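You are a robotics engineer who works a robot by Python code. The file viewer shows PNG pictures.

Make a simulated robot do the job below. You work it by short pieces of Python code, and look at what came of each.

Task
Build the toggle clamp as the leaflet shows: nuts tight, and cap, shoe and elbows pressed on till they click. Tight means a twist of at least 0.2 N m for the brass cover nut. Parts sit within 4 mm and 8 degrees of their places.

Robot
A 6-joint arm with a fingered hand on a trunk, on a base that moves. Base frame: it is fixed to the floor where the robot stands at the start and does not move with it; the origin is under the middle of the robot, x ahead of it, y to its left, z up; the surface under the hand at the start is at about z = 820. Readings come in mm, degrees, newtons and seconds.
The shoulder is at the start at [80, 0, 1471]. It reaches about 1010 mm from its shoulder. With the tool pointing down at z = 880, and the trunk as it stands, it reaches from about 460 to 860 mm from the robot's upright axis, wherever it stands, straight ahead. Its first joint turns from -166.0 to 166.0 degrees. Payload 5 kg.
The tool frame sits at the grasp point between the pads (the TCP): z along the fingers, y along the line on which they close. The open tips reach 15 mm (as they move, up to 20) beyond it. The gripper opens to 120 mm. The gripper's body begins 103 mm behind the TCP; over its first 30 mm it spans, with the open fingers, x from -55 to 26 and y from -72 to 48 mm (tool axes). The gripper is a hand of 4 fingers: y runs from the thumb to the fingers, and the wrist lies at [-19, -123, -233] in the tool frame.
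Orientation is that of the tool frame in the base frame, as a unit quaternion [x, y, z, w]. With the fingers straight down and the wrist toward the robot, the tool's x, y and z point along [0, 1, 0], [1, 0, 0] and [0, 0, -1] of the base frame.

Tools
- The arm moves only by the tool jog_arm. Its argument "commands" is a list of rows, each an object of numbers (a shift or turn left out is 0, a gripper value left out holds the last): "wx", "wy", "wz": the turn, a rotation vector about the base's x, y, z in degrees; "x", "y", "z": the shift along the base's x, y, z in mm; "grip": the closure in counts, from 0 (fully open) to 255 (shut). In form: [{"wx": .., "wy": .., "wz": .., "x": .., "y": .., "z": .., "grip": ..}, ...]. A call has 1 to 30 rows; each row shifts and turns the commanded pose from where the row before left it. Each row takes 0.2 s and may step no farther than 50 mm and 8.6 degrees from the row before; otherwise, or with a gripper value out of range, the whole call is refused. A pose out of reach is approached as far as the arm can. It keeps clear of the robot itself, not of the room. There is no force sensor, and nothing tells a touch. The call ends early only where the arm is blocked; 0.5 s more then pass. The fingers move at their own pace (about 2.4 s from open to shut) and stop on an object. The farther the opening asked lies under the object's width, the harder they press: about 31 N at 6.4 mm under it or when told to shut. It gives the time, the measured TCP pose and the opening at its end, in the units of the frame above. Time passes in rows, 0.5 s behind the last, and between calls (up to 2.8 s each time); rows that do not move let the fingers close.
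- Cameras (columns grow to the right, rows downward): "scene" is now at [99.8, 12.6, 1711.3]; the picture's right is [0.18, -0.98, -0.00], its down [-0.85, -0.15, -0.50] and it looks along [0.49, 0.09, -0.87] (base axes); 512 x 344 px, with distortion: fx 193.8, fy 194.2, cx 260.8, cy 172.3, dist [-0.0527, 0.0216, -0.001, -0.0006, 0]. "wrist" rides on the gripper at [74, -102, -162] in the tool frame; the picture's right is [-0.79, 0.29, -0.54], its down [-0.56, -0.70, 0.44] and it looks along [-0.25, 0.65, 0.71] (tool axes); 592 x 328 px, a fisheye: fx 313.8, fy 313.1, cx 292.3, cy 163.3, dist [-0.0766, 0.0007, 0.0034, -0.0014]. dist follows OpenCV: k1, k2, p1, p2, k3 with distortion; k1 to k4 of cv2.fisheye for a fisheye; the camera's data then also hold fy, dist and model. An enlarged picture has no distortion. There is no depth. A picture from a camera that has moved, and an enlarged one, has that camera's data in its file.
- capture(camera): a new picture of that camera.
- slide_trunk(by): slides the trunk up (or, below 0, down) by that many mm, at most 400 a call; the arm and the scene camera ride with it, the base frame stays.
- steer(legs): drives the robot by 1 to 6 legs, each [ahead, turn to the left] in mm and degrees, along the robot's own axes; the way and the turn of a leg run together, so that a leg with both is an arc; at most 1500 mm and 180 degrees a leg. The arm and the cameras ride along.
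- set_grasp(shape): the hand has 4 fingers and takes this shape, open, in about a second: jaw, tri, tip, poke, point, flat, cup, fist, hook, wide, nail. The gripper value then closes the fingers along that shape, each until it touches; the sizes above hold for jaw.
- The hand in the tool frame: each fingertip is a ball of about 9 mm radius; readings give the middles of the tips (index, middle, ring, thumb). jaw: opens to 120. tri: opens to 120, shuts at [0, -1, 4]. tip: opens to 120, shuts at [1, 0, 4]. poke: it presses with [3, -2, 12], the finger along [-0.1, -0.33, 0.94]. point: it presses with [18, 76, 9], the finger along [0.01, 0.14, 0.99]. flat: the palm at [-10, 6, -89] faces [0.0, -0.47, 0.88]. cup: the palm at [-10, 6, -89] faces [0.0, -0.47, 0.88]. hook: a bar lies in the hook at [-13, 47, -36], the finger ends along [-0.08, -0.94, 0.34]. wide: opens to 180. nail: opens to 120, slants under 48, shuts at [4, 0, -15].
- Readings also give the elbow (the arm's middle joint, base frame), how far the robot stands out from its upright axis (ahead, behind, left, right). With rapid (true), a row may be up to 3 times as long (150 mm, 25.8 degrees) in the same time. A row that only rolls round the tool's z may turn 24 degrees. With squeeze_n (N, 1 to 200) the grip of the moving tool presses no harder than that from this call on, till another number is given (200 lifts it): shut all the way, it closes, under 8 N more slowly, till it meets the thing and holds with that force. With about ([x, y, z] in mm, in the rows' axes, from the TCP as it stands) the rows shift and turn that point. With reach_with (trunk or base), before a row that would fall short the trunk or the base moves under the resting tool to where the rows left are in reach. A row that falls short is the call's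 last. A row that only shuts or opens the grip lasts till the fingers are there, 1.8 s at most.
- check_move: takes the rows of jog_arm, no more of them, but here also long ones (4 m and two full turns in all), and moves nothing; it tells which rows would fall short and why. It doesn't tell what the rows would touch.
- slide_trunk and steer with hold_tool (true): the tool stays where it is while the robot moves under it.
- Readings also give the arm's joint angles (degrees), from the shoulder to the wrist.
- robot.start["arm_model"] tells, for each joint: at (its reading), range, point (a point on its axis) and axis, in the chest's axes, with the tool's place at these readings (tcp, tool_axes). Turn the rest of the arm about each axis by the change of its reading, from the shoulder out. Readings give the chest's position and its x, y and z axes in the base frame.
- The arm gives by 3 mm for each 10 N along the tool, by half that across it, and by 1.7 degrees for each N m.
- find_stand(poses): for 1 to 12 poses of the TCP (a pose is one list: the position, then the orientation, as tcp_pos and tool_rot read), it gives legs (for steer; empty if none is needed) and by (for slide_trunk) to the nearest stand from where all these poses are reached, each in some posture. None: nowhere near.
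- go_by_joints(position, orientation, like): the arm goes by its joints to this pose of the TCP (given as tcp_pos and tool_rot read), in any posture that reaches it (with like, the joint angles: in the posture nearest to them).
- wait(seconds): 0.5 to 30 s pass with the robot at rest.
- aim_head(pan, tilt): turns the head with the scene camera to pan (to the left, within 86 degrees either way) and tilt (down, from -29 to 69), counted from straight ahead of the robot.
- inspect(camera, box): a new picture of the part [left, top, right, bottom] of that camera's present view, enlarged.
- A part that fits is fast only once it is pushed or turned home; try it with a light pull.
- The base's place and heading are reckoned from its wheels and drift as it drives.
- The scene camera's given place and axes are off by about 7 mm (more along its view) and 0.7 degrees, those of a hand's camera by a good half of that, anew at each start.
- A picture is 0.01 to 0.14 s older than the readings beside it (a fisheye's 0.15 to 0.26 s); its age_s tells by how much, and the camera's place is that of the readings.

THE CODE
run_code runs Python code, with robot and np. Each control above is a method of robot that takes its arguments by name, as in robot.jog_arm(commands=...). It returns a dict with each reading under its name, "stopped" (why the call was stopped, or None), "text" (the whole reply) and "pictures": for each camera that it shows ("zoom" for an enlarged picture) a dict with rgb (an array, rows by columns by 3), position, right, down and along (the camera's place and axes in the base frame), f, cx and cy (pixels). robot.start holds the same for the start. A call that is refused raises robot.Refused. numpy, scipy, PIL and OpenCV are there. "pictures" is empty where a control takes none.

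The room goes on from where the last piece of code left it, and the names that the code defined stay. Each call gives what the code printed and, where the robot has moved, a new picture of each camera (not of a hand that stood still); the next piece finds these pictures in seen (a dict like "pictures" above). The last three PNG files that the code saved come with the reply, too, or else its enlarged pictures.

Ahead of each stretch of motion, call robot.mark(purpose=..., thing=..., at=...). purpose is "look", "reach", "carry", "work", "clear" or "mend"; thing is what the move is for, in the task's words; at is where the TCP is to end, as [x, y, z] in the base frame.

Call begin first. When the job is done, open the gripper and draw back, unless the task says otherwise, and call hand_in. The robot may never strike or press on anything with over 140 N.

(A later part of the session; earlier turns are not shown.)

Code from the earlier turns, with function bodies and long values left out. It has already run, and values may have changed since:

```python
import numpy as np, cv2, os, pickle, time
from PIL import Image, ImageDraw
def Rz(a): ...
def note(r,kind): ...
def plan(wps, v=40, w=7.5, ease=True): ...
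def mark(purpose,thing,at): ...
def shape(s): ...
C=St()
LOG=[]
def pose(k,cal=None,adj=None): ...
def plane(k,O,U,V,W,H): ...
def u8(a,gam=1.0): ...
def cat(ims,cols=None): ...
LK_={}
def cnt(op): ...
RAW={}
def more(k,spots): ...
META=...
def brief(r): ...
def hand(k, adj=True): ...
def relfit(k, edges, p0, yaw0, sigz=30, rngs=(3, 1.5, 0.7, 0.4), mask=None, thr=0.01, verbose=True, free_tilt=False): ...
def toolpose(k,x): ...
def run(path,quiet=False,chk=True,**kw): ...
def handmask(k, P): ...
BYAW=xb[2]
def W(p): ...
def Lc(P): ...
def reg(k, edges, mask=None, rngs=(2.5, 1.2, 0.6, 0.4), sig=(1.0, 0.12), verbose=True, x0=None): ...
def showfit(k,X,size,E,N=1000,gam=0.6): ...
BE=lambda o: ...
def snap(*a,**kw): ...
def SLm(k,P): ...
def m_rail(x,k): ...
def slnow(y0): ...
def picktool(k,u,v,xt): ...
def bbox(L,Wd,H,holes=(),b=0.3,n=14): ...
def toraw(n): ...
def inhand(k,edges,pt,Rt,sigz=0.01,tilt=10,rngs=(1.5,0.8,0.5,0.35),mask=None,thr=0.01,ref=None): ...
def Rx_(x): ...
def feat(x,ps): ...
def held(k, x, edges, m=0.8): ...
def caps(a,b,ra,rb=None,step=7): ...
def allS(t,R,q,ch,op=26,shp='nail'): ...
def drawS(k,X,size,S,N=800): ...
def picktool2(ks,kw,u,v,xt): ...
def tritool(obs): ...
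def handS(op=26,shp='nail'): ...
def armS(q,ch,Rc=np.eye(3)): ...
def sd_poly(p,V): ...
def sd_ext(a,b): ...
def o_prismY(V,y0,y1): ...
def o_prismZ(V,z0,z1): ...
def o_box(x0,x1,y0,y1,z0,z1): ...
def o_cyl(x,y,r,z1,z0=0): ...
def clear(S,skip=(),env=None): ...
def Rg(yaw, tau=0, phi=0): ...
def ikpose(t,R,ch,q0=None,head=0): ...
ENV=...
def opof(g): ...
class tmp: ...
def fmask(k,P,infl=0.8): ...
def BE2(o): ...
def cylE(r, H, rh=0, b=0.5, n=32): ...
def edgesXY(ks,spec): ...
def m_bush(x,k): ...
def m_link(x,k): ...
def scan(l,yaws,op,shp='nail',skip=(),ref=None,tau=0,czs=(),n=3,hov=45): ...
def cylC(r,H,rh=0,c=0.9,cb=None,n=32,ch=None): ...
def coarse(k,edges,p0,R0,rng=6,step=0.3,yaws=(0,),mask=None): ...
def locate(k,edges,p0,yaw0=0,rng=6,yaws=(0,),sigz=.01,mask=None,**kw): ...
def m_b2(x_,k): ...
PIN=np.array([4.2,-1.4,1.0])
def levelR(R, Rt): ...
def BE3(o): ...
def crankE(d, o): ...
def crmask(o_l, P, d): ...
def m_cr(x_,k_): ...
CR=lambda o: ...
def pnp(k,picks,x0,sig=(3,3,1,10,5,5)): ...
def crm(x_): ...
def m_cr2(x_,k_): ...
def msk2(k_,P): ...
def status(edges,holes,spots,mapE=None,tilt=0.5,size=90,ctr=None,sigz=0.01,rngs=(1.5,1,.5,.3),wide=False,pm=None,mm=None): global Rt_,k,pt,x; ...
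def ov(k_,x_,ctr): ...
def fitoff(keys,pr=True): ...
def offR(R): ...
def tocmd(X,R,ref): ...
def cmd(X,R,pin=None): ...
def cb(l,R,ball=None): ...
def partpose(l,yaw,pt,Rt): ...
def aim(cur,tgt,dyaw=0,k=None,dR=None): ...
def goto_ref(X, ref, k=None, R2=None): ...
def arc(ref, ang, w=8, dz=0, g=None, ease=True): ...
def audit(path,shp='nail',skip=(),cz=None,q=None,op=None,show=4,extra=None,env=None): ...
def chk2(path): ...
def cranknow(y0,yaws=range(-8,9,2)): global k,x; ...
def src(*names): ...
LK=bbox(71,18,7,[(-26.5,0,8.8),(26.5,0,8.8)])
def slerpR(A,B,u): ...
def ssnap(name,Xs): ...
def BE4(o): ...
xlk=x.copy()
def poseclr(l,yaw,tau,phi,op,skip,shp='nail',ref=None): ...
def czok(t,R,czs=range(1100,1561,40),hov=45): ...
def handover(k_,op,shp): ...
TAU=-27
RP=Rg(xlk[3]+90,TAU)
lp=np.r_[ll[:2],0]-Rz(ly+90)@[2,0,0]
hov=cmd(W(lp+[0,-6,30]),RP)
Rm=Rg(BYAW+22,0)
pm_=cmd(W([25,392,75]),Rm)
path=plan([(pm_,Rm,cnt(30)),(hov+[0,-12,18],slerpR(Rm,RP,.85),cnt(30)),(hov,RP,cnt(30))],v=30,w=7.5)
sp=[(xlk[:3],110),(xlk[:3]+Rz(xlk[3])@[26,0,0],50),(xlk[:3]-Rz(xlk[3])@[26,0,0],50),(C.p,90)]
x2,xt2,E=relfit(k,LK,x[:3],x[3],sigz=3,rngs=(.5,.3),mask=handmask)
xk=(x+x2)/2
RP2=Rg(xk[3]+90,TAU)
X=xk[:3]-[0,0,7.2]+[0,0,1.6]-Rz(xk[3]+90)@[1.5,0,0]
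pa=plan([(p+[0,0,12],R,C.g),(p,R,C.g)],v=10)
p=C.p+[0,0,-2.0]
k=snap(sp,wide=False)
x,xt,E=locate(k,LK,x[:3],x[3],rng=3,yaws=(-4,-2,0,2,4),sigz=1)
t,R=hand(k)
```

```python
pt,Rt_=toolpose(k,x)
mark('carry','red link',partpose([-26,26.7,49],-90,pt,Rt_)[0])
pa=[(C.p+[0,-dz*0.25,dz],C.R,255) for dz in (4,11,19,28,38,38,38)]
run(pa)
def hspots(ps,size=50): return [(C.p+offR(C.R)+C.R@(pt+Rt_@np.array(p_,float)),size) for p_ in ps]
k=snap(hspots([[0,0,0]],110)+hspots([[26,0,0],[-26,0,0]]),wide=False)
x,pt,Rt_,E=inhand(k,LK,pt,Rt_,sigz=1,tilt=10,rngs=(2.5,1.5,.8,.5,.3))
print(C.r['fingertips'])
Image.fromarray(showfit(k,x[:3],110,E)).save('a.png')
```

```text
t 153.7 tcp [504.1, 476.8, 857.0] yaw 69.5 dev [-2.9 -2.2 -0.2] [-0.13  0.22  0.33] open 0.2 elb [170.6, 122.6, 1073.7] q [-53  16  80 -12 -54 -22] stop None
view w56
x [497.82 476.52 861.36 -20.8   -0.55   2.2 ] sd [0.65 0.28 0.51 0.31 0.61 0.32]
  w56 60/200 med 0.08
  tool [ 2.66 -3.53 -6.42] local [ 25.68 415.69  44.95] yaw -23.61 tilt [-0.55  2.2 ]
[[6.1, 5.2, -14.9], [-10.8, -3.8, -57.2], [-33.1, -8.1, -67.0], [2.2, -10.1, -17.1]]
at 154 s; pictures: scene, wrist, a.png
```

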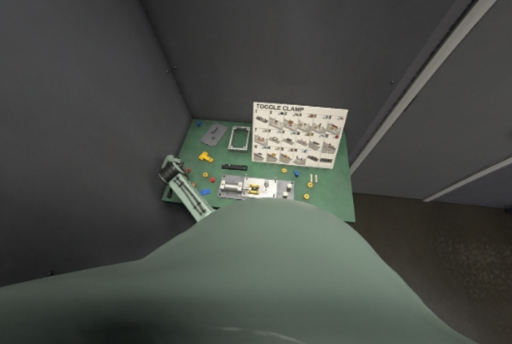

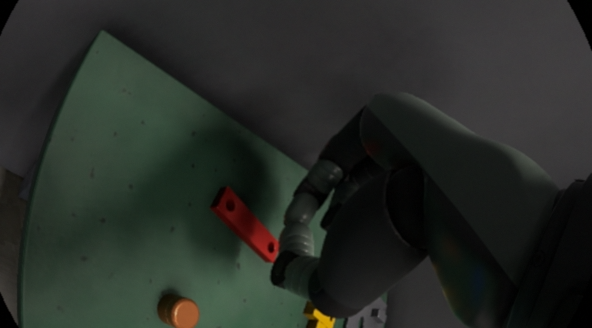

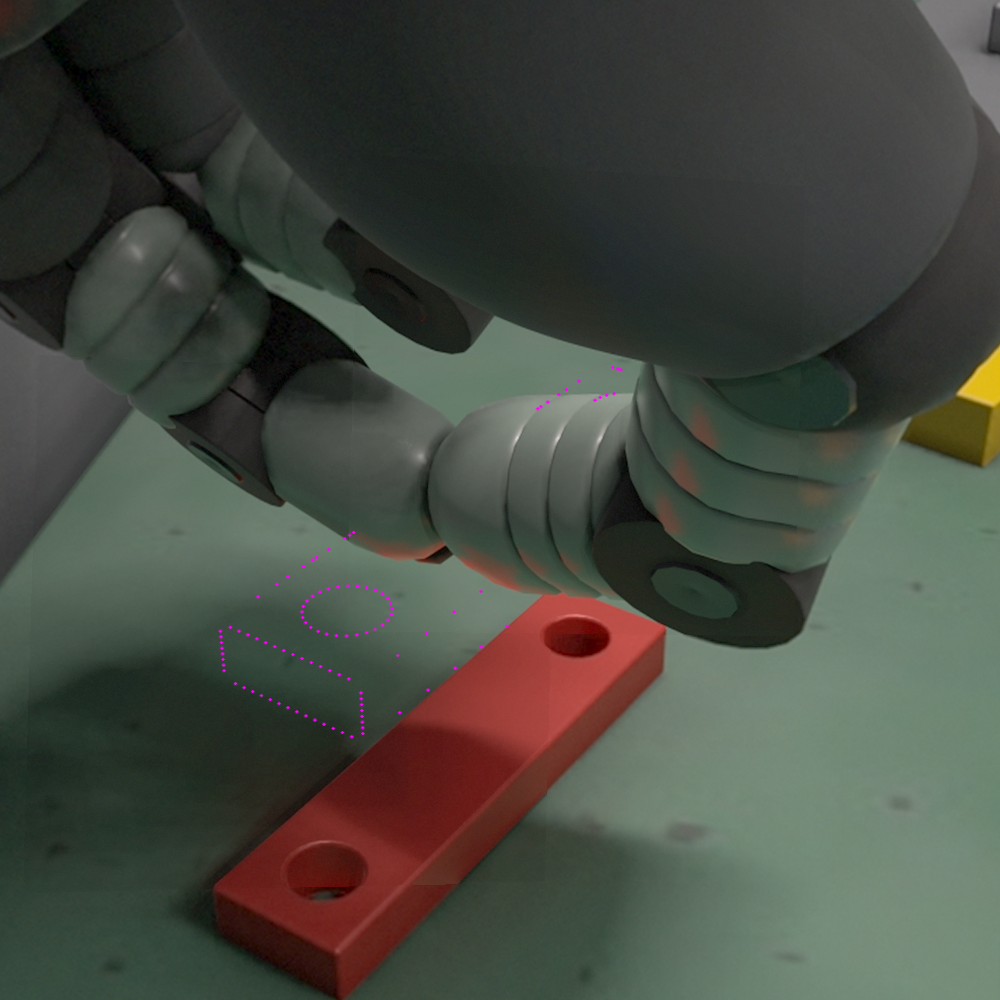

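```python
k='w56'
more(k,[(xlk[:3],110),(xlk[:3]+Rz(xlk[3])@[26,0,0],50),(xlk[:3]-Rz(xlk[3])@[26,0,0],50)])
x55=np.array([498.09,485.94,824.72,-19.23,0,0])
x,xt,E=locate(k,LK,x55[:3]-[0,0,.6],x55[3],rng=6,yaws=(-4,-2,0,2,4),sigz=1); xlk=x.copy()
for L in LOG:
    if L['r'].get('shape')=='nail' and L['kind']=='jog': print(L['r']['t'],L['g'],L['r']['opening'],L['r']['fingertips'][0],L['r']['fingertips'][3],np.round(L['p'],1),np.round(np.array(L['r']['tcp_pos'])-L['p'],1),np.round(np.degrees(np.arcsin(L['R'][2,:2])),1))
def toolview(k_,c,size,N=650,gam=.55,pts=None):
    t,R=hand(k_); o=pose(k_)[0]; X=t+R@np.array(c,float); a=X-o; a/=np.linalg.norm(a); r=np.cross(a,-R[:,2]); r/=np.linalg.norm(r); d=np.cross(a,r)
    res=size/N; O=X-(r+d)*res*(N-1)/2; im,_=plane(k_,O,r*res,d*res,N,N); LK_[k_]=(O,r*res,d*res); im=u8(im,gam)
    if pts is not None:
        for p_ in pts:
            v=t+R@np.array(p_,float)-o; Q=o+v*((X-o)@a)/(v@a)-O; cv2.drawMarker(im,(int(Q@r/res),int(Q@d/res)),(0,255,255),cv2.MARKER_CROSS,9,1)
    return im
ims=[toolview(k_,[4,-2,-5],56,pts=[np.array(META[k_]['r']['fingertips'][i])+[0.7,0,5.6] for i in (0,3)]) for k_ in ('w35','w36','w55','w56')]
cat(ims,2).save('a.png')
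```

```text
x [498.85 481.69 824.48 -19.98   0.     0.  ] sd [0.24 0.09 0.24 0.07 0.   0.  ]
  w56 158/200 med 0.07
  local [ 26.96 420.8    8.07] yaw -22.80 tool [20.08  1.77 26.09]
3.0 120 63.4 [0.9, 40.2, -2.3] [-0.9, -42.2, -3.6] [ 590.   60. 1060.] [0.5 0.7 0.8] [0. 0.]
5.1 165 42.7 [3.8, 29.9, -15.5] [1.8, -31.6, -17.5] [615. 225. 975.] [-0.6  1.  -0.1] [0. 0.]
9.5 186.0 32.4 [3.2, 26.3, -14.5] [2.4, -26.2, -16.2] [641. 245. 835.] [-2.   0.3  0.9] [0. 0.]
10.4 186.0 32.4 [3.2, 26.3, -14.5] [2.4, -26.2, -16.2] [643.8 245.1 818.4] [-1.6 -0.1 -0.9] [0. 0.]
11.3 186.0 32.6 [3.9, 25.1, -15.3] [2.4, -26.2, -16.2] [640.6 245.1 813.4] [-2.1  0.3  0.9] [0. 0.]
13.2 255 14.8 [3.5, 15.1, -13.9] [3.0, -20.2, -17.4] [640.6 245.1 814.6] [-2.   1.7 -0.6] [0. 0.]
14.5 255 14.6 [5.5, 15.7, -14.2] [3.4, -19.6, -15.6] [640.6 245.1 838.6] [-3.1  0.7 -0.2] [0. 0.]
15.6 255 14.6 [5.5, 15.7, -14.2] [3.4, -19.6, -15.6] [460. 108. 890.] [171.6 129.  -22.2] [0. 0.]
19.1 255 14.6 [5.5, 15.7, -14.2] [3.4, -19.6, -15.6] [460. 108. 890.] [-1.5 -1.   1.2] [0. 0.]
20.6 255 14.6 [5.5, 15.7, -14.2] [3.4, -19.6, -15.6] [467.  107.1 870.6] [-1.9 -0.6  0.7] [0. 0.]
22.7 255 14.7 [3.7, 15.0, -14.3] [2.8, -20.1, -16.7] [466.6 107.  844.2] [-2.2 -1.2  0.7] [0. 0.]
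23.2 255 14.8 [3.7, 15.0, -14.3] [2.4, -20.0, -17.2] [466.2 107.  840.4] [-0.8 -0.1  1.6] [0. 0.]
24.8 193.0 30.2 [3.2, 23.9, -15.4] [2.5, -25.5, -15.8] [466.2 107.  840.4] [-1.3  0.8  2.1] [0. 0.]
26.5 193.0 30.1 [3.2, 23.9, -15.4] [2.5, -25.5, -15.8] [466.2 107.  890.4] [-4.2 -1.   1.7] [0. 0.]
27.8 193.0 30.1 [3.2, 23.9, -15.4] [2.5, -25.5, -15.8] [466.4 108.4 842.8] [-1.9  0.8  1.4] [0. 0.]
29.5 255 14.0 [5.1, 15.8, -14.7] [2.4, -18.6, -17.0] [466.4 108.4 842.8] [-1.4 -0.3  2.1] [0. 0.]
30.7 255 14.0 [5.1, 15.8, -14.7] [2.4, -18.6, -17.0] [466.1 108.3 842.8] [-1.4 -0.4  2.1] [0. 0.]
32.3 197.0 27.5 [3.6, 23.1, -15.0] [3.7, -24.3, -15.9] [466.1 108.3 842.8] [-2.5 -0.8  0.2] [0. 0.]
33.1 197.0 27.5 [3.6, 23.1, -15.0] [3.7, -24.3, -15.9] [466.1 108.3 874.8] [-2.   0.5  1. ] [0. 0.]
35.6 204.0 24.5 [3.7, 21.8, -13.6] [3.3, -22.2, -17.5] [585.2  27.1 847.9] [-3.1 -0.2  0.5] [0. 0.]
36.8 204.0 24.4 [3.7, 21.8, -13.6] [1.9, -22.5, -16.3] [587.8  59.1 831.8] [-1.3 -0.3 -1. ] [0. 0.]
38.9 255 2.5 [5.1, 8.8, -14.1] [2.0, -14.9, -15.4] [587.8  59.1 831.8] [-1.6 -0.3  1. ] [0. 0.]
39.9 255 2.5 [5.1, 8.8, -14.1] [2.0, -14.9, -15.4] [587.8  59.1 847.8] [-2.6 -0.6  0.1] [0. 0.]
42.4 255 2.5 [5.1, 8.8, -14.1] [2.0, -14.9, -15.4] [452.6 123.2 870.3] [-2.2 -0.3 -0.4] [0. 0.]
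44.1 255 2.1 [6.5, 9.4, -14.5] [3.5, -13.9, -16.4] [451.8 123.4 861. ] [-2.  -0.7  1.8] [0. 0.]
45.6 255 2.1 [6.5, 9.4, -14.5] [2.6, -15.2, -16.0] [451.4 122.8 854.4] [-2.7 -0.9 -0. ] [ 2.5 -0. ]
47.1 214.0 19.0 [3.7, 19.2, -13.6] [3.5, -20.6, -16.0] [451.4 122.8 854.4] [-2.6 -0.9 -0.1] [ 2.5 -0. ]
48.6 214.0 20.4 [3.8, 19.0, -14.7] [3.5, -20.6, -16.0] [451.4 122.8 899.4] [-3.7 -1.9 -0. ] [ 2.5 -0. ]
83.7 184.0 34.0 [3.2, 26.0, -14.2] [3.1, -26.9, -17.1] [742.5 515.6 988.1] [-2.  -1.1  0.5] [-0.  0.]
88.0 184.0 34.0 [3.2, 26.0, -14.2] [3.1, -26.9, -17.1] [740.8 516.2 816.6] [-4.2 -0.6  0.8] [-0.  0.]
90.1 255 14.7 [4.9, 14.8, -13.9] [3.7, -18.9, -17.3] [740.8 516.2 816.6] [-2.6 -0.7  0.4] [-0.  0.]
91.5 255 13.8 [4.9, 14.8, -13.9] [3.7, -18.9, -17.3] [740.8 516.2 836.6] [-3.3 -1.2 -0.5] [-0.  0.]
96.9 255 13.9 [4.9, 14.8, -13.9] [3.7, -18.9, -17.3] [500.5  59.8 866.7] [-3.7 -1.6 -2.1] [4.5 1.4]
98.2 255 14.1 [4.9, 14.8, -13.9] [3.7, -18.9, -17.3] [500.5  60.5 857.8] [-3.3 -2.2 -0.3] [4.5 1.4]
99.6 255 14.1 [4.9, 14.8, -13.9] [3.7, -18.9, -17.3] [500.5  60.5 842.8] [-3.9 -2.1 -0.5] [4.5 1.4]
100.1 255 14.1 [4.9, 14.8, -13.9] [3.7, -18.9, -17.3] [500.5  60.5 840. ] [-3.  -1.4 -0.9] [4.5 1.4]
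101.6 193.0 30.2 [3.8, 23.5, -15.1] [2.4, -25.3, -16.5] [500.5  60.5 840. ] [-3.  -1.4 -0.6] [4.5 1.4]
103.1 193.0 30.2 [3.8, 23.5, -15.1] [2.4, -25.3, -16.5] [500.5  60.5 895. ] [-2.2 -2.3  0.4] [4.5 1.4]
148.2 193.0 28.0 [3.5, 23.6, -14.1] [3.0, -24.9, -15.4] [509.1 483.6 849.2] [-3.1 -0.8 -0.8] [-27.   0.]
149.5 193.0 28.0 [3.5, 23.6, -14.1] [3.0, -24.9, -15.4] [507.  488.5 821.2] [-2.8 -1.6  0.1] [-27.   0.]
151.8 255 11.4 [5.3, 13.0, -13.4] [2.8, -19.4, -17.2] [507.  488.5 819.2] [-2.9 -1.3  0.4] [-27.   0.]
153.7 255 0.2 [6.1, 5.2, -14.9] [2.2, -10.1, -17.1] [507.  479.  857.2] [-2.9 -2.2 -0.2] [-27.   0.]
at 154 s; pictures: a.png
```

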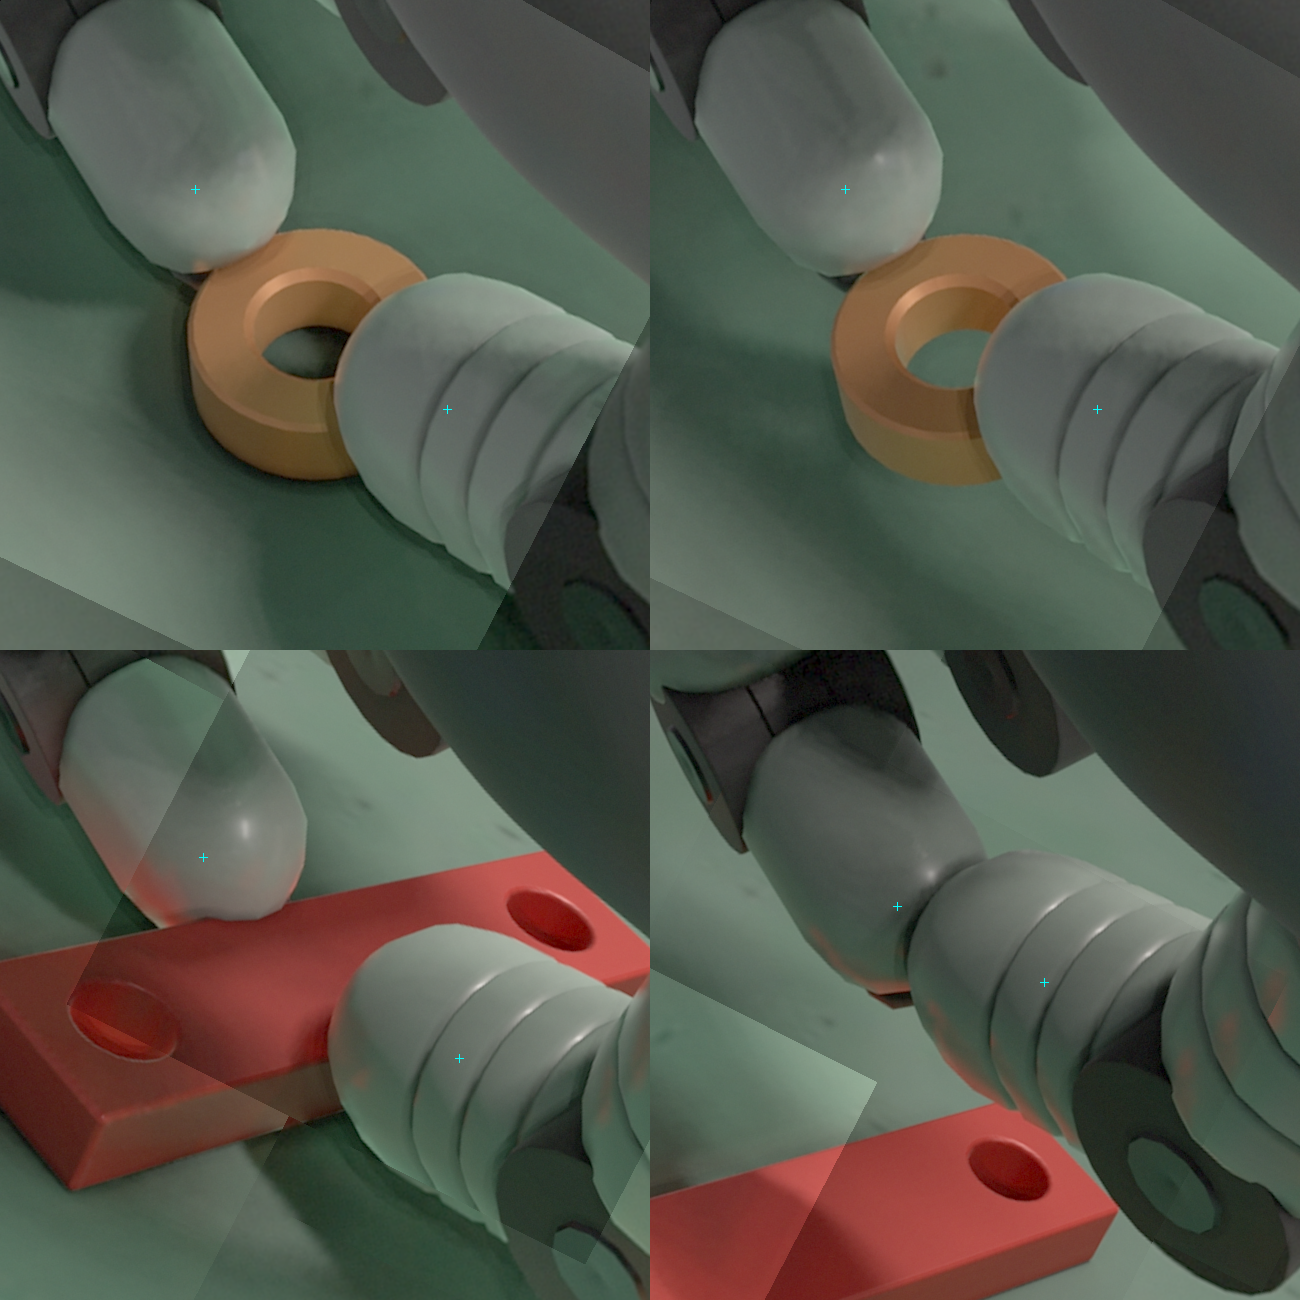

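```python
ims=[]
for k_ in ('w53','w33'):
    c=np.array(META[k_]['r']['fingertips'][0])+[0.7,0,5.6]
    ims.append(toolview(k_,c,36,N=720,pts=[c],gam=.5))
cat(ims,2).save('a.png')
RAW['scene']=robot.capture(camera='scene')['pictures']['scene']
z=robot.inspect(camera='scene',box=[150,150,206,188])['pictures']['zoom']['rgb']; Image.fromarray(z).resize((1280,860),Image.LANCZOS).save('b.png')
```

```text
at 154 s; pictures: a.png, b.png
```

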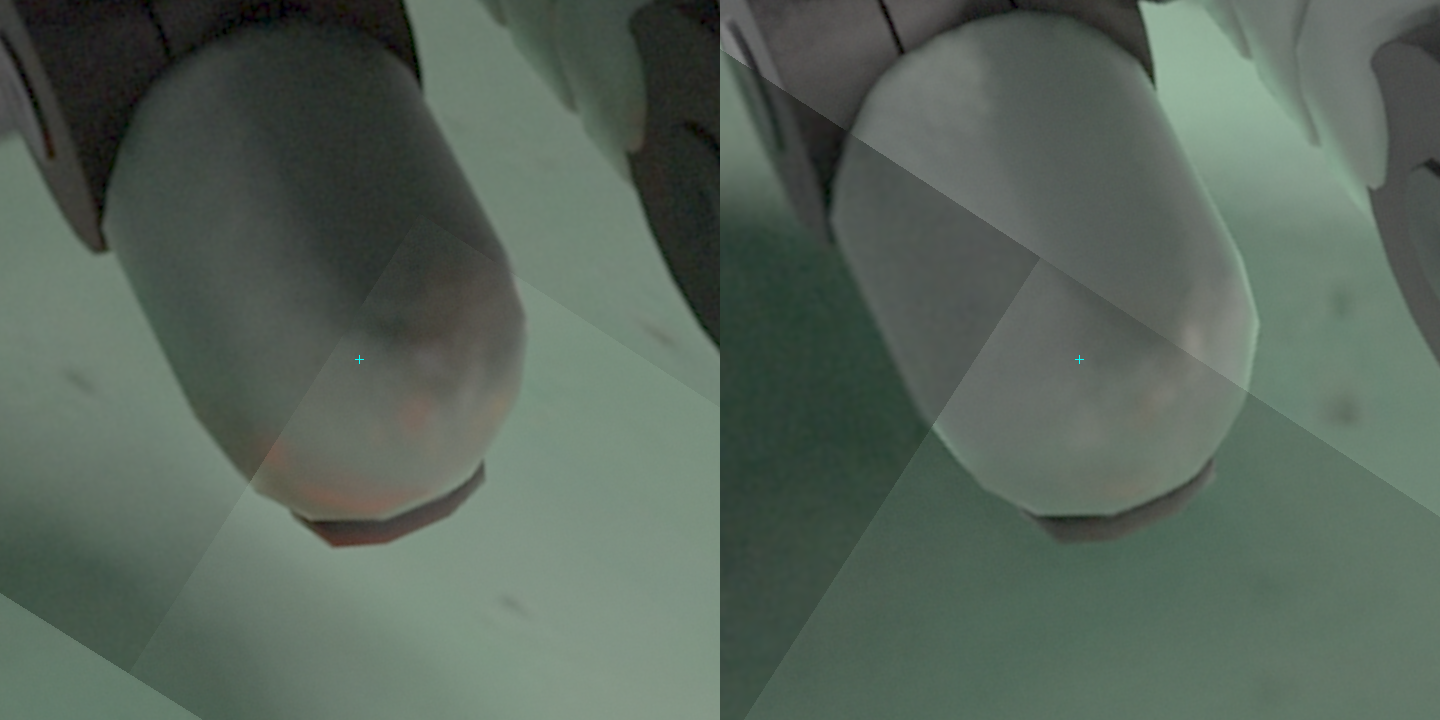

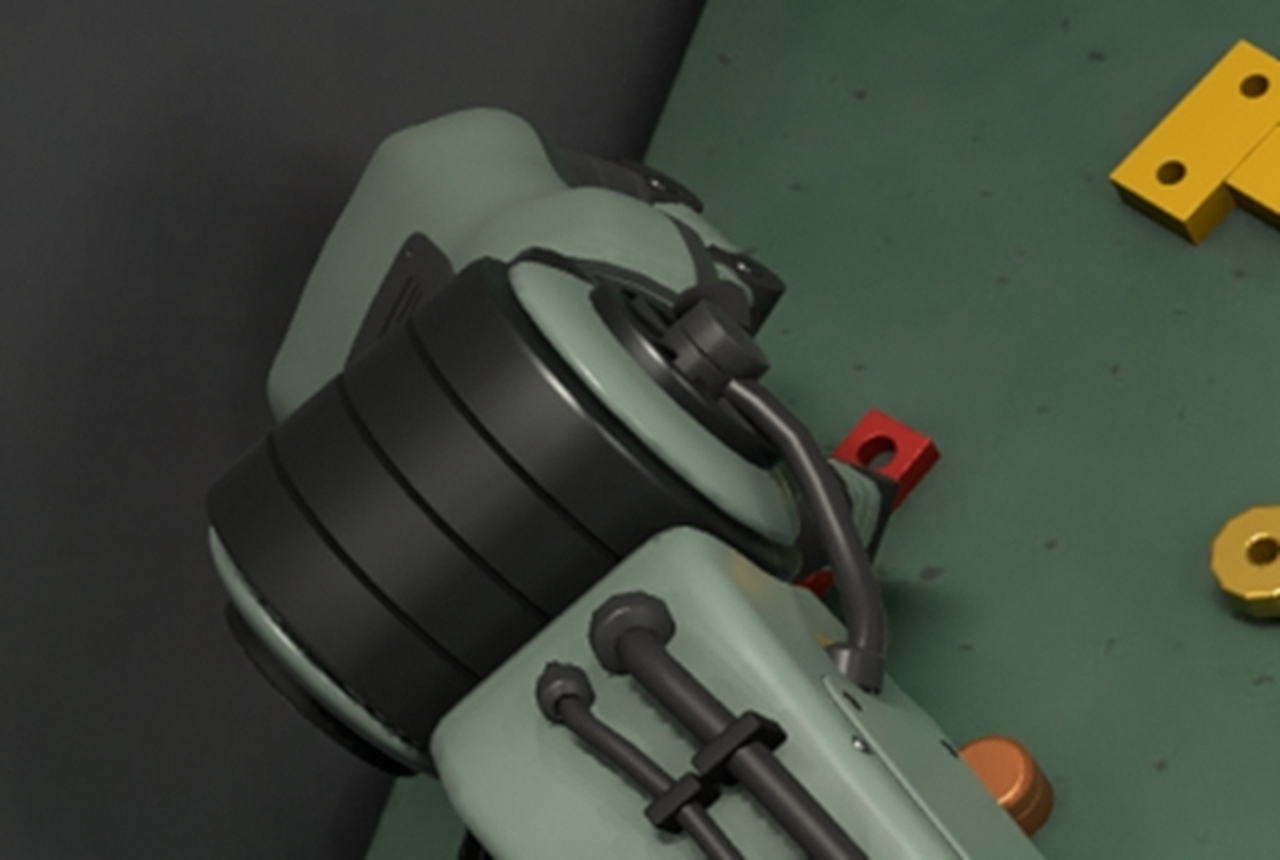

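```python
ll=Lc(xlk[:3]); ly=xlk[3]-BYAW
ENV['crank']=lambda P: np.minimum.reduce([o_cyl(0,0,11,55)(P),o_box(-7.5,7.5,-7.5,7.5,0,71)(P),o_cyl(0,0,4.5,78.7)(P),o_box(-36,10,-11,11,0,33.3)(P),o_cyl(-26,0.5,3.9,49.5)(P)])
for tau in (-6,-9,-12,-15):
    for zz in (44,46):
        print(tau,zz,poseclr([-26,27,zz],0,tau,3.5,24,())[2][:3])
    print('  pick',poseclr([ll[0],ll[1]+2.5,0.5],ly+90,tau,3.5,28,())[2][:3])
# the curled fingers, open and shut
ims=[]
for k_ in ('w54','w55'):
    t,R=hand(k_); ims.append(toolview(k_,[-12,10,-35],70,N=700,pts=[[-12,3,-32],[-2,3,-32],[-13,33,-33],np.array(META[k_]['r']['fingertips'][1])+[.7,0,5.6]]))
cat(ims,2).save('a.png')
```

```text
-6 44 [(-1.3, 'mid', 'crank'), (1.7, 'thumb', 'rail1'), (4.4, 'index', 'rail2')]
-6 46 [(-0.6, 'mid', 'crank'), (3.6, 'thumb', 'rail1'), (6.3, 'index', 'rail2')]
  pick [(-0.9, 'thumb', 'table'), (14.9, 'thumb', 'shoe'), (20.3, 'index', 'lwall')]
-9 44 [(0.1, 'ring', 'crank'), (1.5, 'thumb', 'rail1'), (4.2, 'index', 'rail2')]
-9 46 [(1.4, 'mid', 'crank'), (3.4, 'thumb', 'rail1'), (6.1, 'index', 'rail2')]
  pick [(-0.9, 'thumb', 'table'), (13.9, 'thumb', 'shoe'), (19.4, 'index', 'lwall')]
-12 44 [(1.3, 'thumb', 'rail1'), (1.5, 'ring', 'crank'), (4.0, 'index', 'rail2')]
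-12 46 [(3.2, 'thumb', 'rail1'), (3.3, 'mid', 'crank'), (5.9, 'index', 'rail2')]
  pick [(-1.0, 'thumb', 'table'), (13.0, 'thumb', 'shoe'), (18.5, 'index', 'lwall')]
-15 44 [(1.0, 'thumb', 'rail1'), (3.1, 'ring', 'crank'), (3.7, 'index', 'rail2')]
-15 46 [(3.0, 'thumb', 'rail1'), (5.1, 'ring', 'crank'), (5.7, 'index', 'rail2')]
  pick [(-1.0, 'thumb', 'table'), (11.9, 'thumb', 'shoe'), (17.6, 'index', 'lwall')]
at 154 s; pictures: a.png
```

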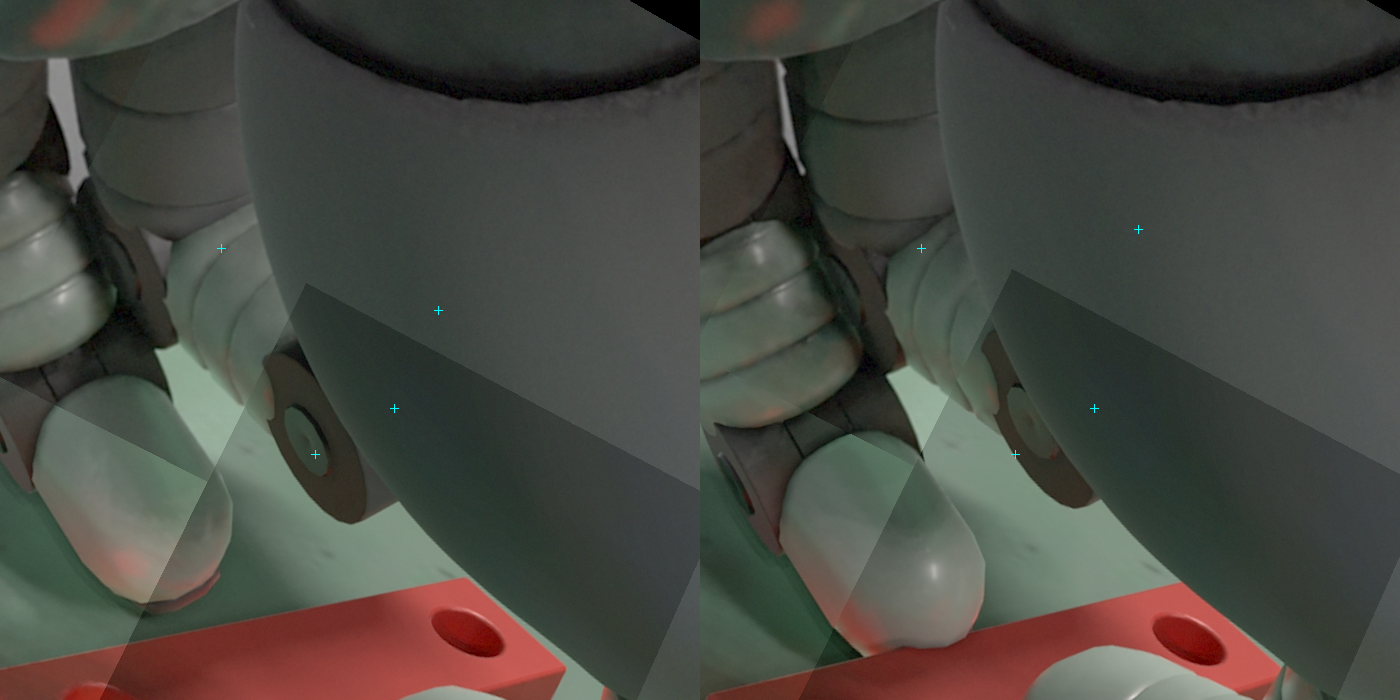

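```python
TAU=-10; PHI=3.5
RP2=Rg(xlk[3]+90-1,TAU,PHI)
X=xlk[:3]-[0,0,7.2]+[0,0,3.0]+Rz(xlk[3]+90)@[0.5,0,0]
p,R=goto_ref(X,PIN,'w56',RP2); print(p-C.p)
pa=plan([(p+[0,0,22],R,cnt(29)),(p,R,cnt(29))],v=9,w=5); audit(pa,'nail',op=28)
mark('mend','red link',p-[0,0,3])
run(pa+[pa[-1]]*2,squeeze_n=10)
sp=[(xlk[:3],110),(xlk[:3]+Rz(xlk[3])@[26,0,0],50),(xlk[:3]-Rz(xlk[3])@[26,0,0],50),(C.p,70)]
k=snap(sp,wide=False)
x,xt,E=locate(k,LK,xlk[:3],xlk[3],rng=3,yaws=(-1.5,0,1.5),sigz=1)
t,R=hand(k); print(C.r['fingertips'],Lc(t+R@PIN),Rz(-x[3])@(t+R@PIN-x[:3]))
Image.fromarray(showfit(k,x[:3]+[0,0,5],120,E)).save('a.png')
```

```text
[ -2.29   4.97 -35.32]
margins [112.2  82.9  67.1 154.2  60.6 142.1] err 0.01 max step [1.9 0.6 1.5 5.9 1.4 1.9]
rows 8 [(2.7, 'thumb', 'table', 7), (13.1, 'thumb', 'shoe', 7), (16.3, 'index', 'lwall', 0), (40.2, 'thumb', 'nutL', 7)]
t 155.8 tcp [502.5, 482.8, 822.7] yaw 69.5 dev [-2.2 -1.1  0.8] [-0.16  0.04  0.44] open 28.2 elb [197.4, 119.2, 1076.6] q [-46  18  73  10 -51 -30] stop None
view w57
x [498.18 484.2  825.28 -19.84  -0.    -0.  ] sd [0.18 0.13 0.23 0.08 0.   0.  ]
  w57 139/200 med 0.05
  local [ 26.41 423.34   8.87] yaw -22.65 tool [ 3.14 -0.92 -3.51]
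[[3.6, 23.2, -15.2], [-11.6, -5.0, -56.4], [-33.4, -8.2, -65.4], [2.9, -23.9, -16.1]] [ 26.09 423.26   4.22] [-0.27 -0.2  -4.64]
at 156 s; pictures: scene, wrist, a.png
```

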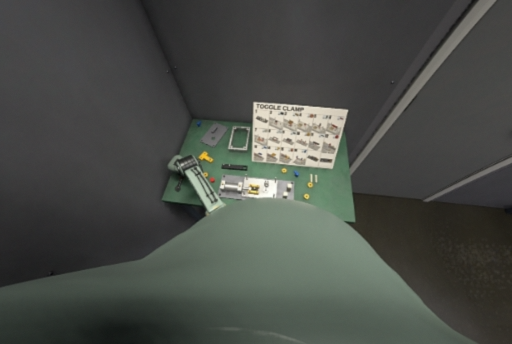

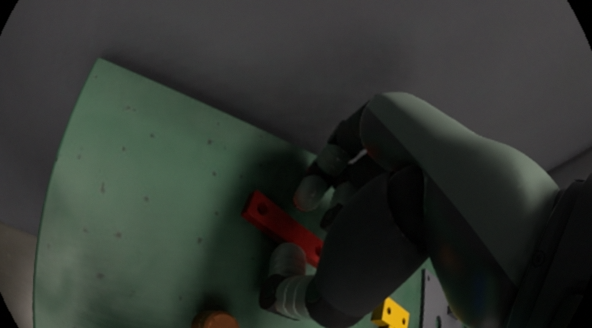

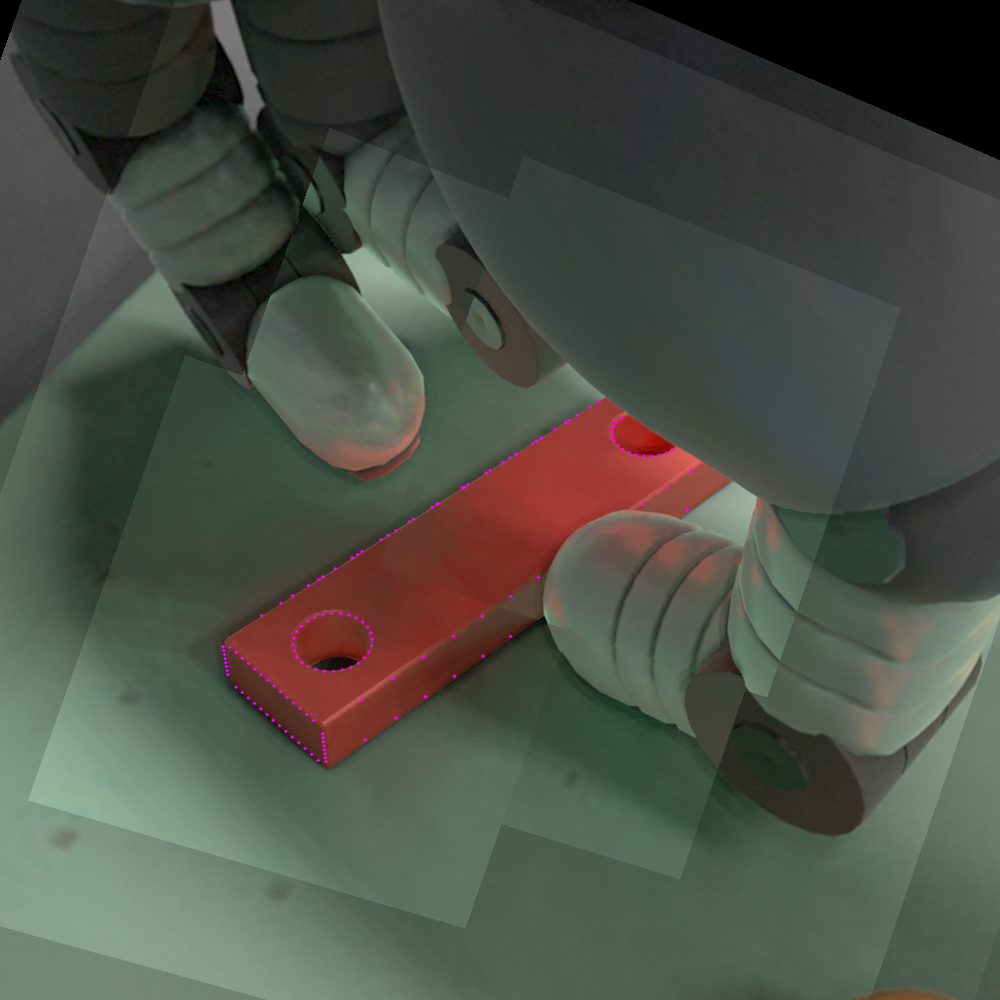

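```python
p=C.p+[0,0,-4.0]
run([(p,C.R,C.g),(p,C.R,C.g)])
k=snap(sp,wide=False)
x,xt,E=locate(k,LK,x[:3],x[3],rng=1.5,yaws=(0,),sigz=1)
t,R=hand(k); print(C.r['fingertips'],Lc(t+R@PIN),Rz(-x[3])@(t+R@PIN-x[:3]))
cat([toolview(k_,[4,-5,-8],100,N=750) for k_ in ('w57',k)]).save('a.png')
```

```text
t 156.3 tcp [502.4, 483.0, 818.7] yaw 69.4 dev [-2.3 -0.9  0.8] [-0.27  0.06  0.43] open 28.2 elb [196.1, 120.8, 1075.8] q [-46  18  72  10 -50 -30] stop None
view w58
x [495.88 482.27 824.96 -19.31   0.    -0.  ] sd [0.21 0.16 0.27 0.1  0.   0.  ]
  w58 133/200 med 0.06
  local [ 24.03 421.53   8.55] yaw -22.13 tool [ 4.34 -2.87 -8.03]
[[3.6, 23.2, -15.2], [-11.6, -5.0, -56.4], [-33.4, -8.2, -65.4], [2.9, -23.9, -16.1]] [ 26.38 422.65  -0.23] [ 1.76  1.92 -8.78]
at 156 s; pictures: scene, wrist, a.png
```

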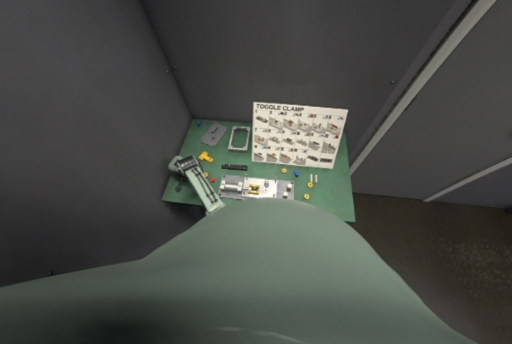

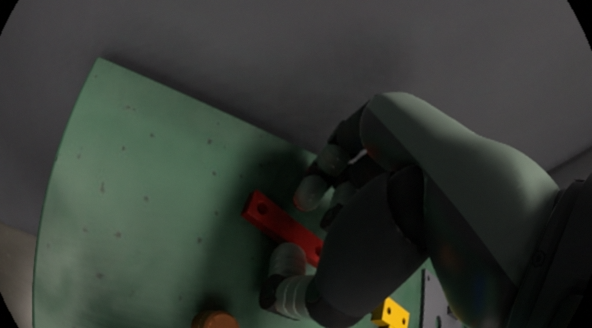

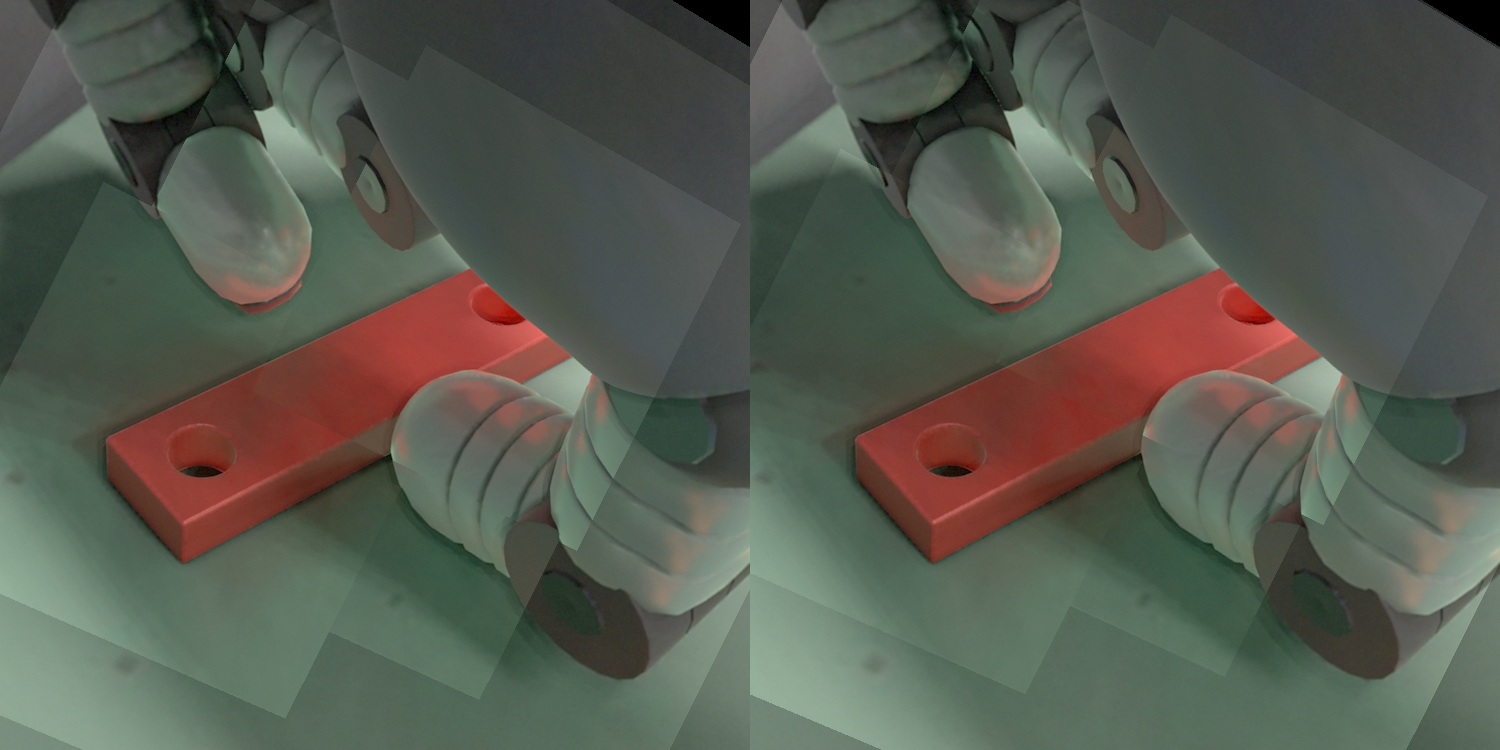

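```python
k=snap(sp,wide=False)
print(RAW['wrist'].get('age_s'))
x57=np.array([498.18,484.2,825.28,-19.84,0,0])
for k_ in ('w57','w58',k):
    for dz in (0,4):
        x,xt,E=locate(k_,LK,x57[:3]+[0,0,-dz*(k_!='w57')],x57[3],rng=4,yaws=(0,),sigz=3)
cat([toolview(k_,[4,-5,-8],100,N=750) for k_ in ('w57',k)]).save('a.png')
```

```text
view w59
0.246
x [498.13 484.17 825.34 -19.84  -0.     0.  ] sd [0.19 0.14 0.24 0.08 0.   0.  ]
  w57 139/200 med 0.05
  local [ 26.37 423.31   8.93] yaw -22.65 tool [ 3.16 -0.96 -3.57]
x [498.13 484.17 825.34 -19.84  -0.     0.  ] sd [0.19 0.14 0.24 0.08 0.   0.  ]
  w57 139/200 med 0.05
  local [ 26.37 423.31   8.93] yaw -22.65 tool [ 3.16 -0.96 -3.57]
x [497.8  483.15 821.81 -20.05  -0.     0.  ] sd [0.23 0.18 0.31 0.08 0.   0.  ]
  w58 136/200 med 0.05
  local [ 25.98 422.31   5.4 ] yaw -22.86 tool [ 3.44 -1.56 -4.6 ]
x [498.43 483.65 820.95 -20.    -0.     0.  ] sd [0.19 0.14 0.24 0.08 0.   0.  ]
  w58 139/200 med 0.04
  local [ 26.64 422.78   4.53] yaw -22.82 tool [ 3.19 -0.91 -3.64]
x [497.85 483.19 821.73 -20.01  -0.     0.  ] sd [0.23 0.18 0.31 0.08 0.   0.  ]
  w59 134/200 med 0.05
  local [ 26.04 422.35   5.31] yaw -22.82 tool [ 3.42 -1.5  -4.51]
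x [498.46 483.69 820.9  -19.97  -0.     0.  ] sd [0.19 0.13 0.24 0.08 0.   0.  ]
  w59 137/200 med 0.03
  local [ 26.67 422.82   4.49] yaw -22.79 tool [ 3.18 -0.87 -3.59]
at 156 s; pictures: a.png
```

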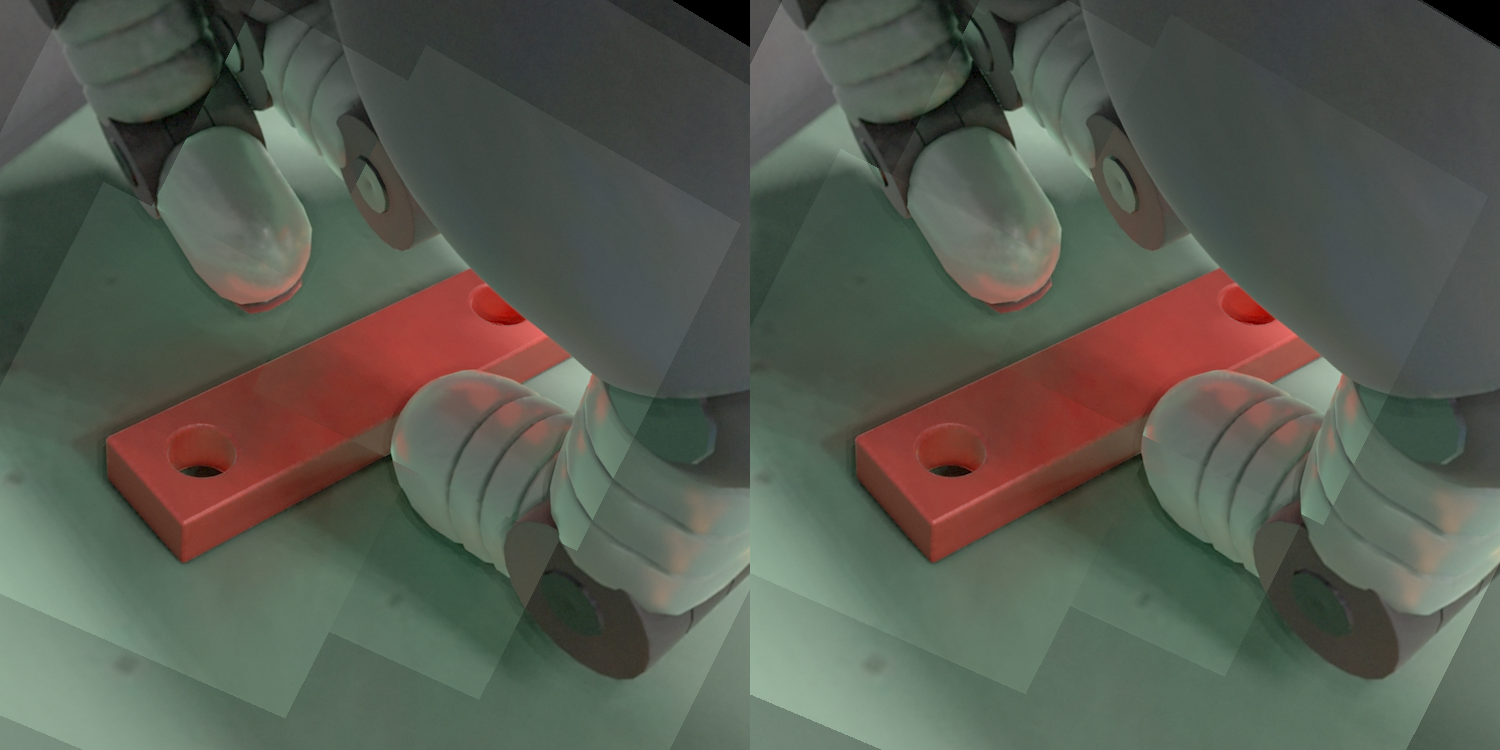

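```python
def pause(s=0.5):
    r=robot.wait(seconds=s); note(r,'wait'); brief(r); return r
pause()
k=snap(sp,wide=False)
x,xt,E=locate(k,LK,x57[:3],x57[3],rng=4,yaws=(0,),sigz=3)
t,R=hand(k); print(C.r['fingertips'],Lc(t+R@PIN),Rz(-x[3])@(t+R@PIN-x[:3]))
cat([toolview(k_,[4,-5,-8],100,N=750) for k_ in ('w57',k)]).save('a.png')
```

```text
t 156.8 tcp [501.6, 480.7, 819.0] yaw 69.5 dev [-3.1 -3.2  1.1] [-0.16  0.04  0.44] open 28.2 elb [196.1, 120.8, 1075.8] q [-46  18  72  10 -50 -30] stop None
view w60
x [498.21 482.53 824.95 -19.93   0.     0.  ] sd [0.2  0.14 0.24 0.09 0.   0.  ]
  w60 133/200 med 0.03
  local [ 26.37 421.68   8.54] yaw -22.74 tool [ 2.49 -0.71 -7.13]
[[3.6, 23.2, -15.2], [-11.6, -5.0, -56.4], [-33.4, -8.2, -65.4], [2.9, -23.9, -16.1]] [ 26.03 421.59   0.21] [-0.27 -0.21 -8.33]
at 157 s; pictures: scene, wrist, a.png
```

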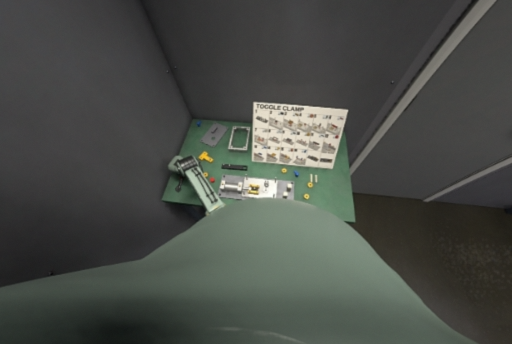

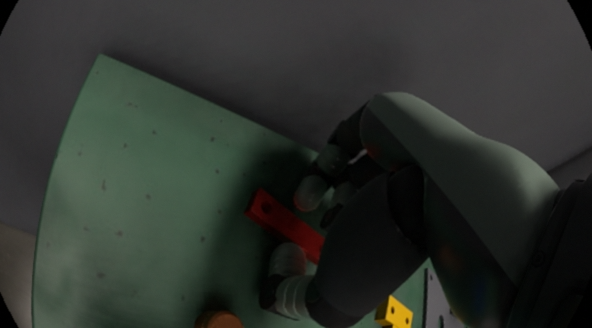

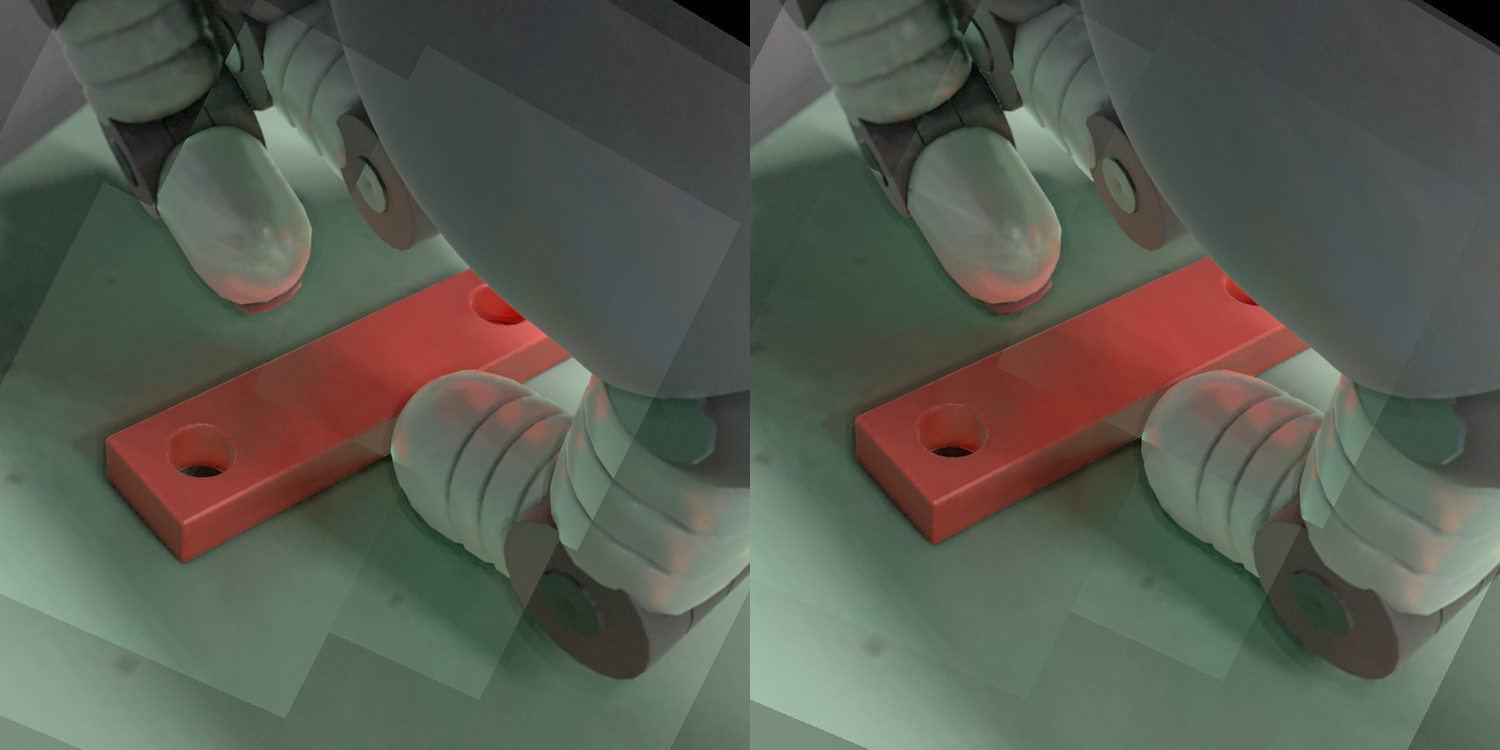

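```python
p=C.p+[0,0,-2.0]
run([(p,C.R,C.g),(p,C.R,C.g),(p,C.R,255),(p,C.R,255),(p,C.R,255),(p,C.R,255)],squeeze_n=10)
k=snap(sp,wide=False)
x,xt,E=locate(k,LK,x[:3],x[3],rng=4,yaws=(-4,-2,0,2,4),sigz=3)
t,R=hand(k); print(C.r['fingertips'],Lc(t+R@PIN),Rz(-x[3])@(t+R@PIN-x[:3]))
cat([toolview(k_,[4,-2,-6],64,N=750) for k_ in ('w55',k)]).save('a.png')
Image.fromarray(showfit(k,x[:3],110,E)).save('b.png')
```

```text
t 159.1 tcp [502.4, 482.8, 817.3] yaw 69.5 dev [-2.3 -1.1  1.4] [-0.16  0.04  0.44] open 11.7 elb [196.1, 120.8, 1075.8] q [-46  19  72  10 -50 -30] stop None
view w61
x [497.65 481.66 824.63 -19.29   0.     0.  ] sd [0.21 0.15 0.26 0.1  0.   0.  ]
  w61 113/200 med 0.05
  local [ 25.76 420.83   8.22] yaw -22.10 tool [ 2.36 -2.75 -8.32]
[[5.3, 13.5, -14.4], [-10.9, -4.0, -67.0], [-33.2, -6.7, -74.7], [3.3, -18.7, -16.4]] [ 26.34 422.65  -1.18] [-0.15  1.9  -9.41]
at 159 s; pictures: scene, wrist, a.png, b.png
```

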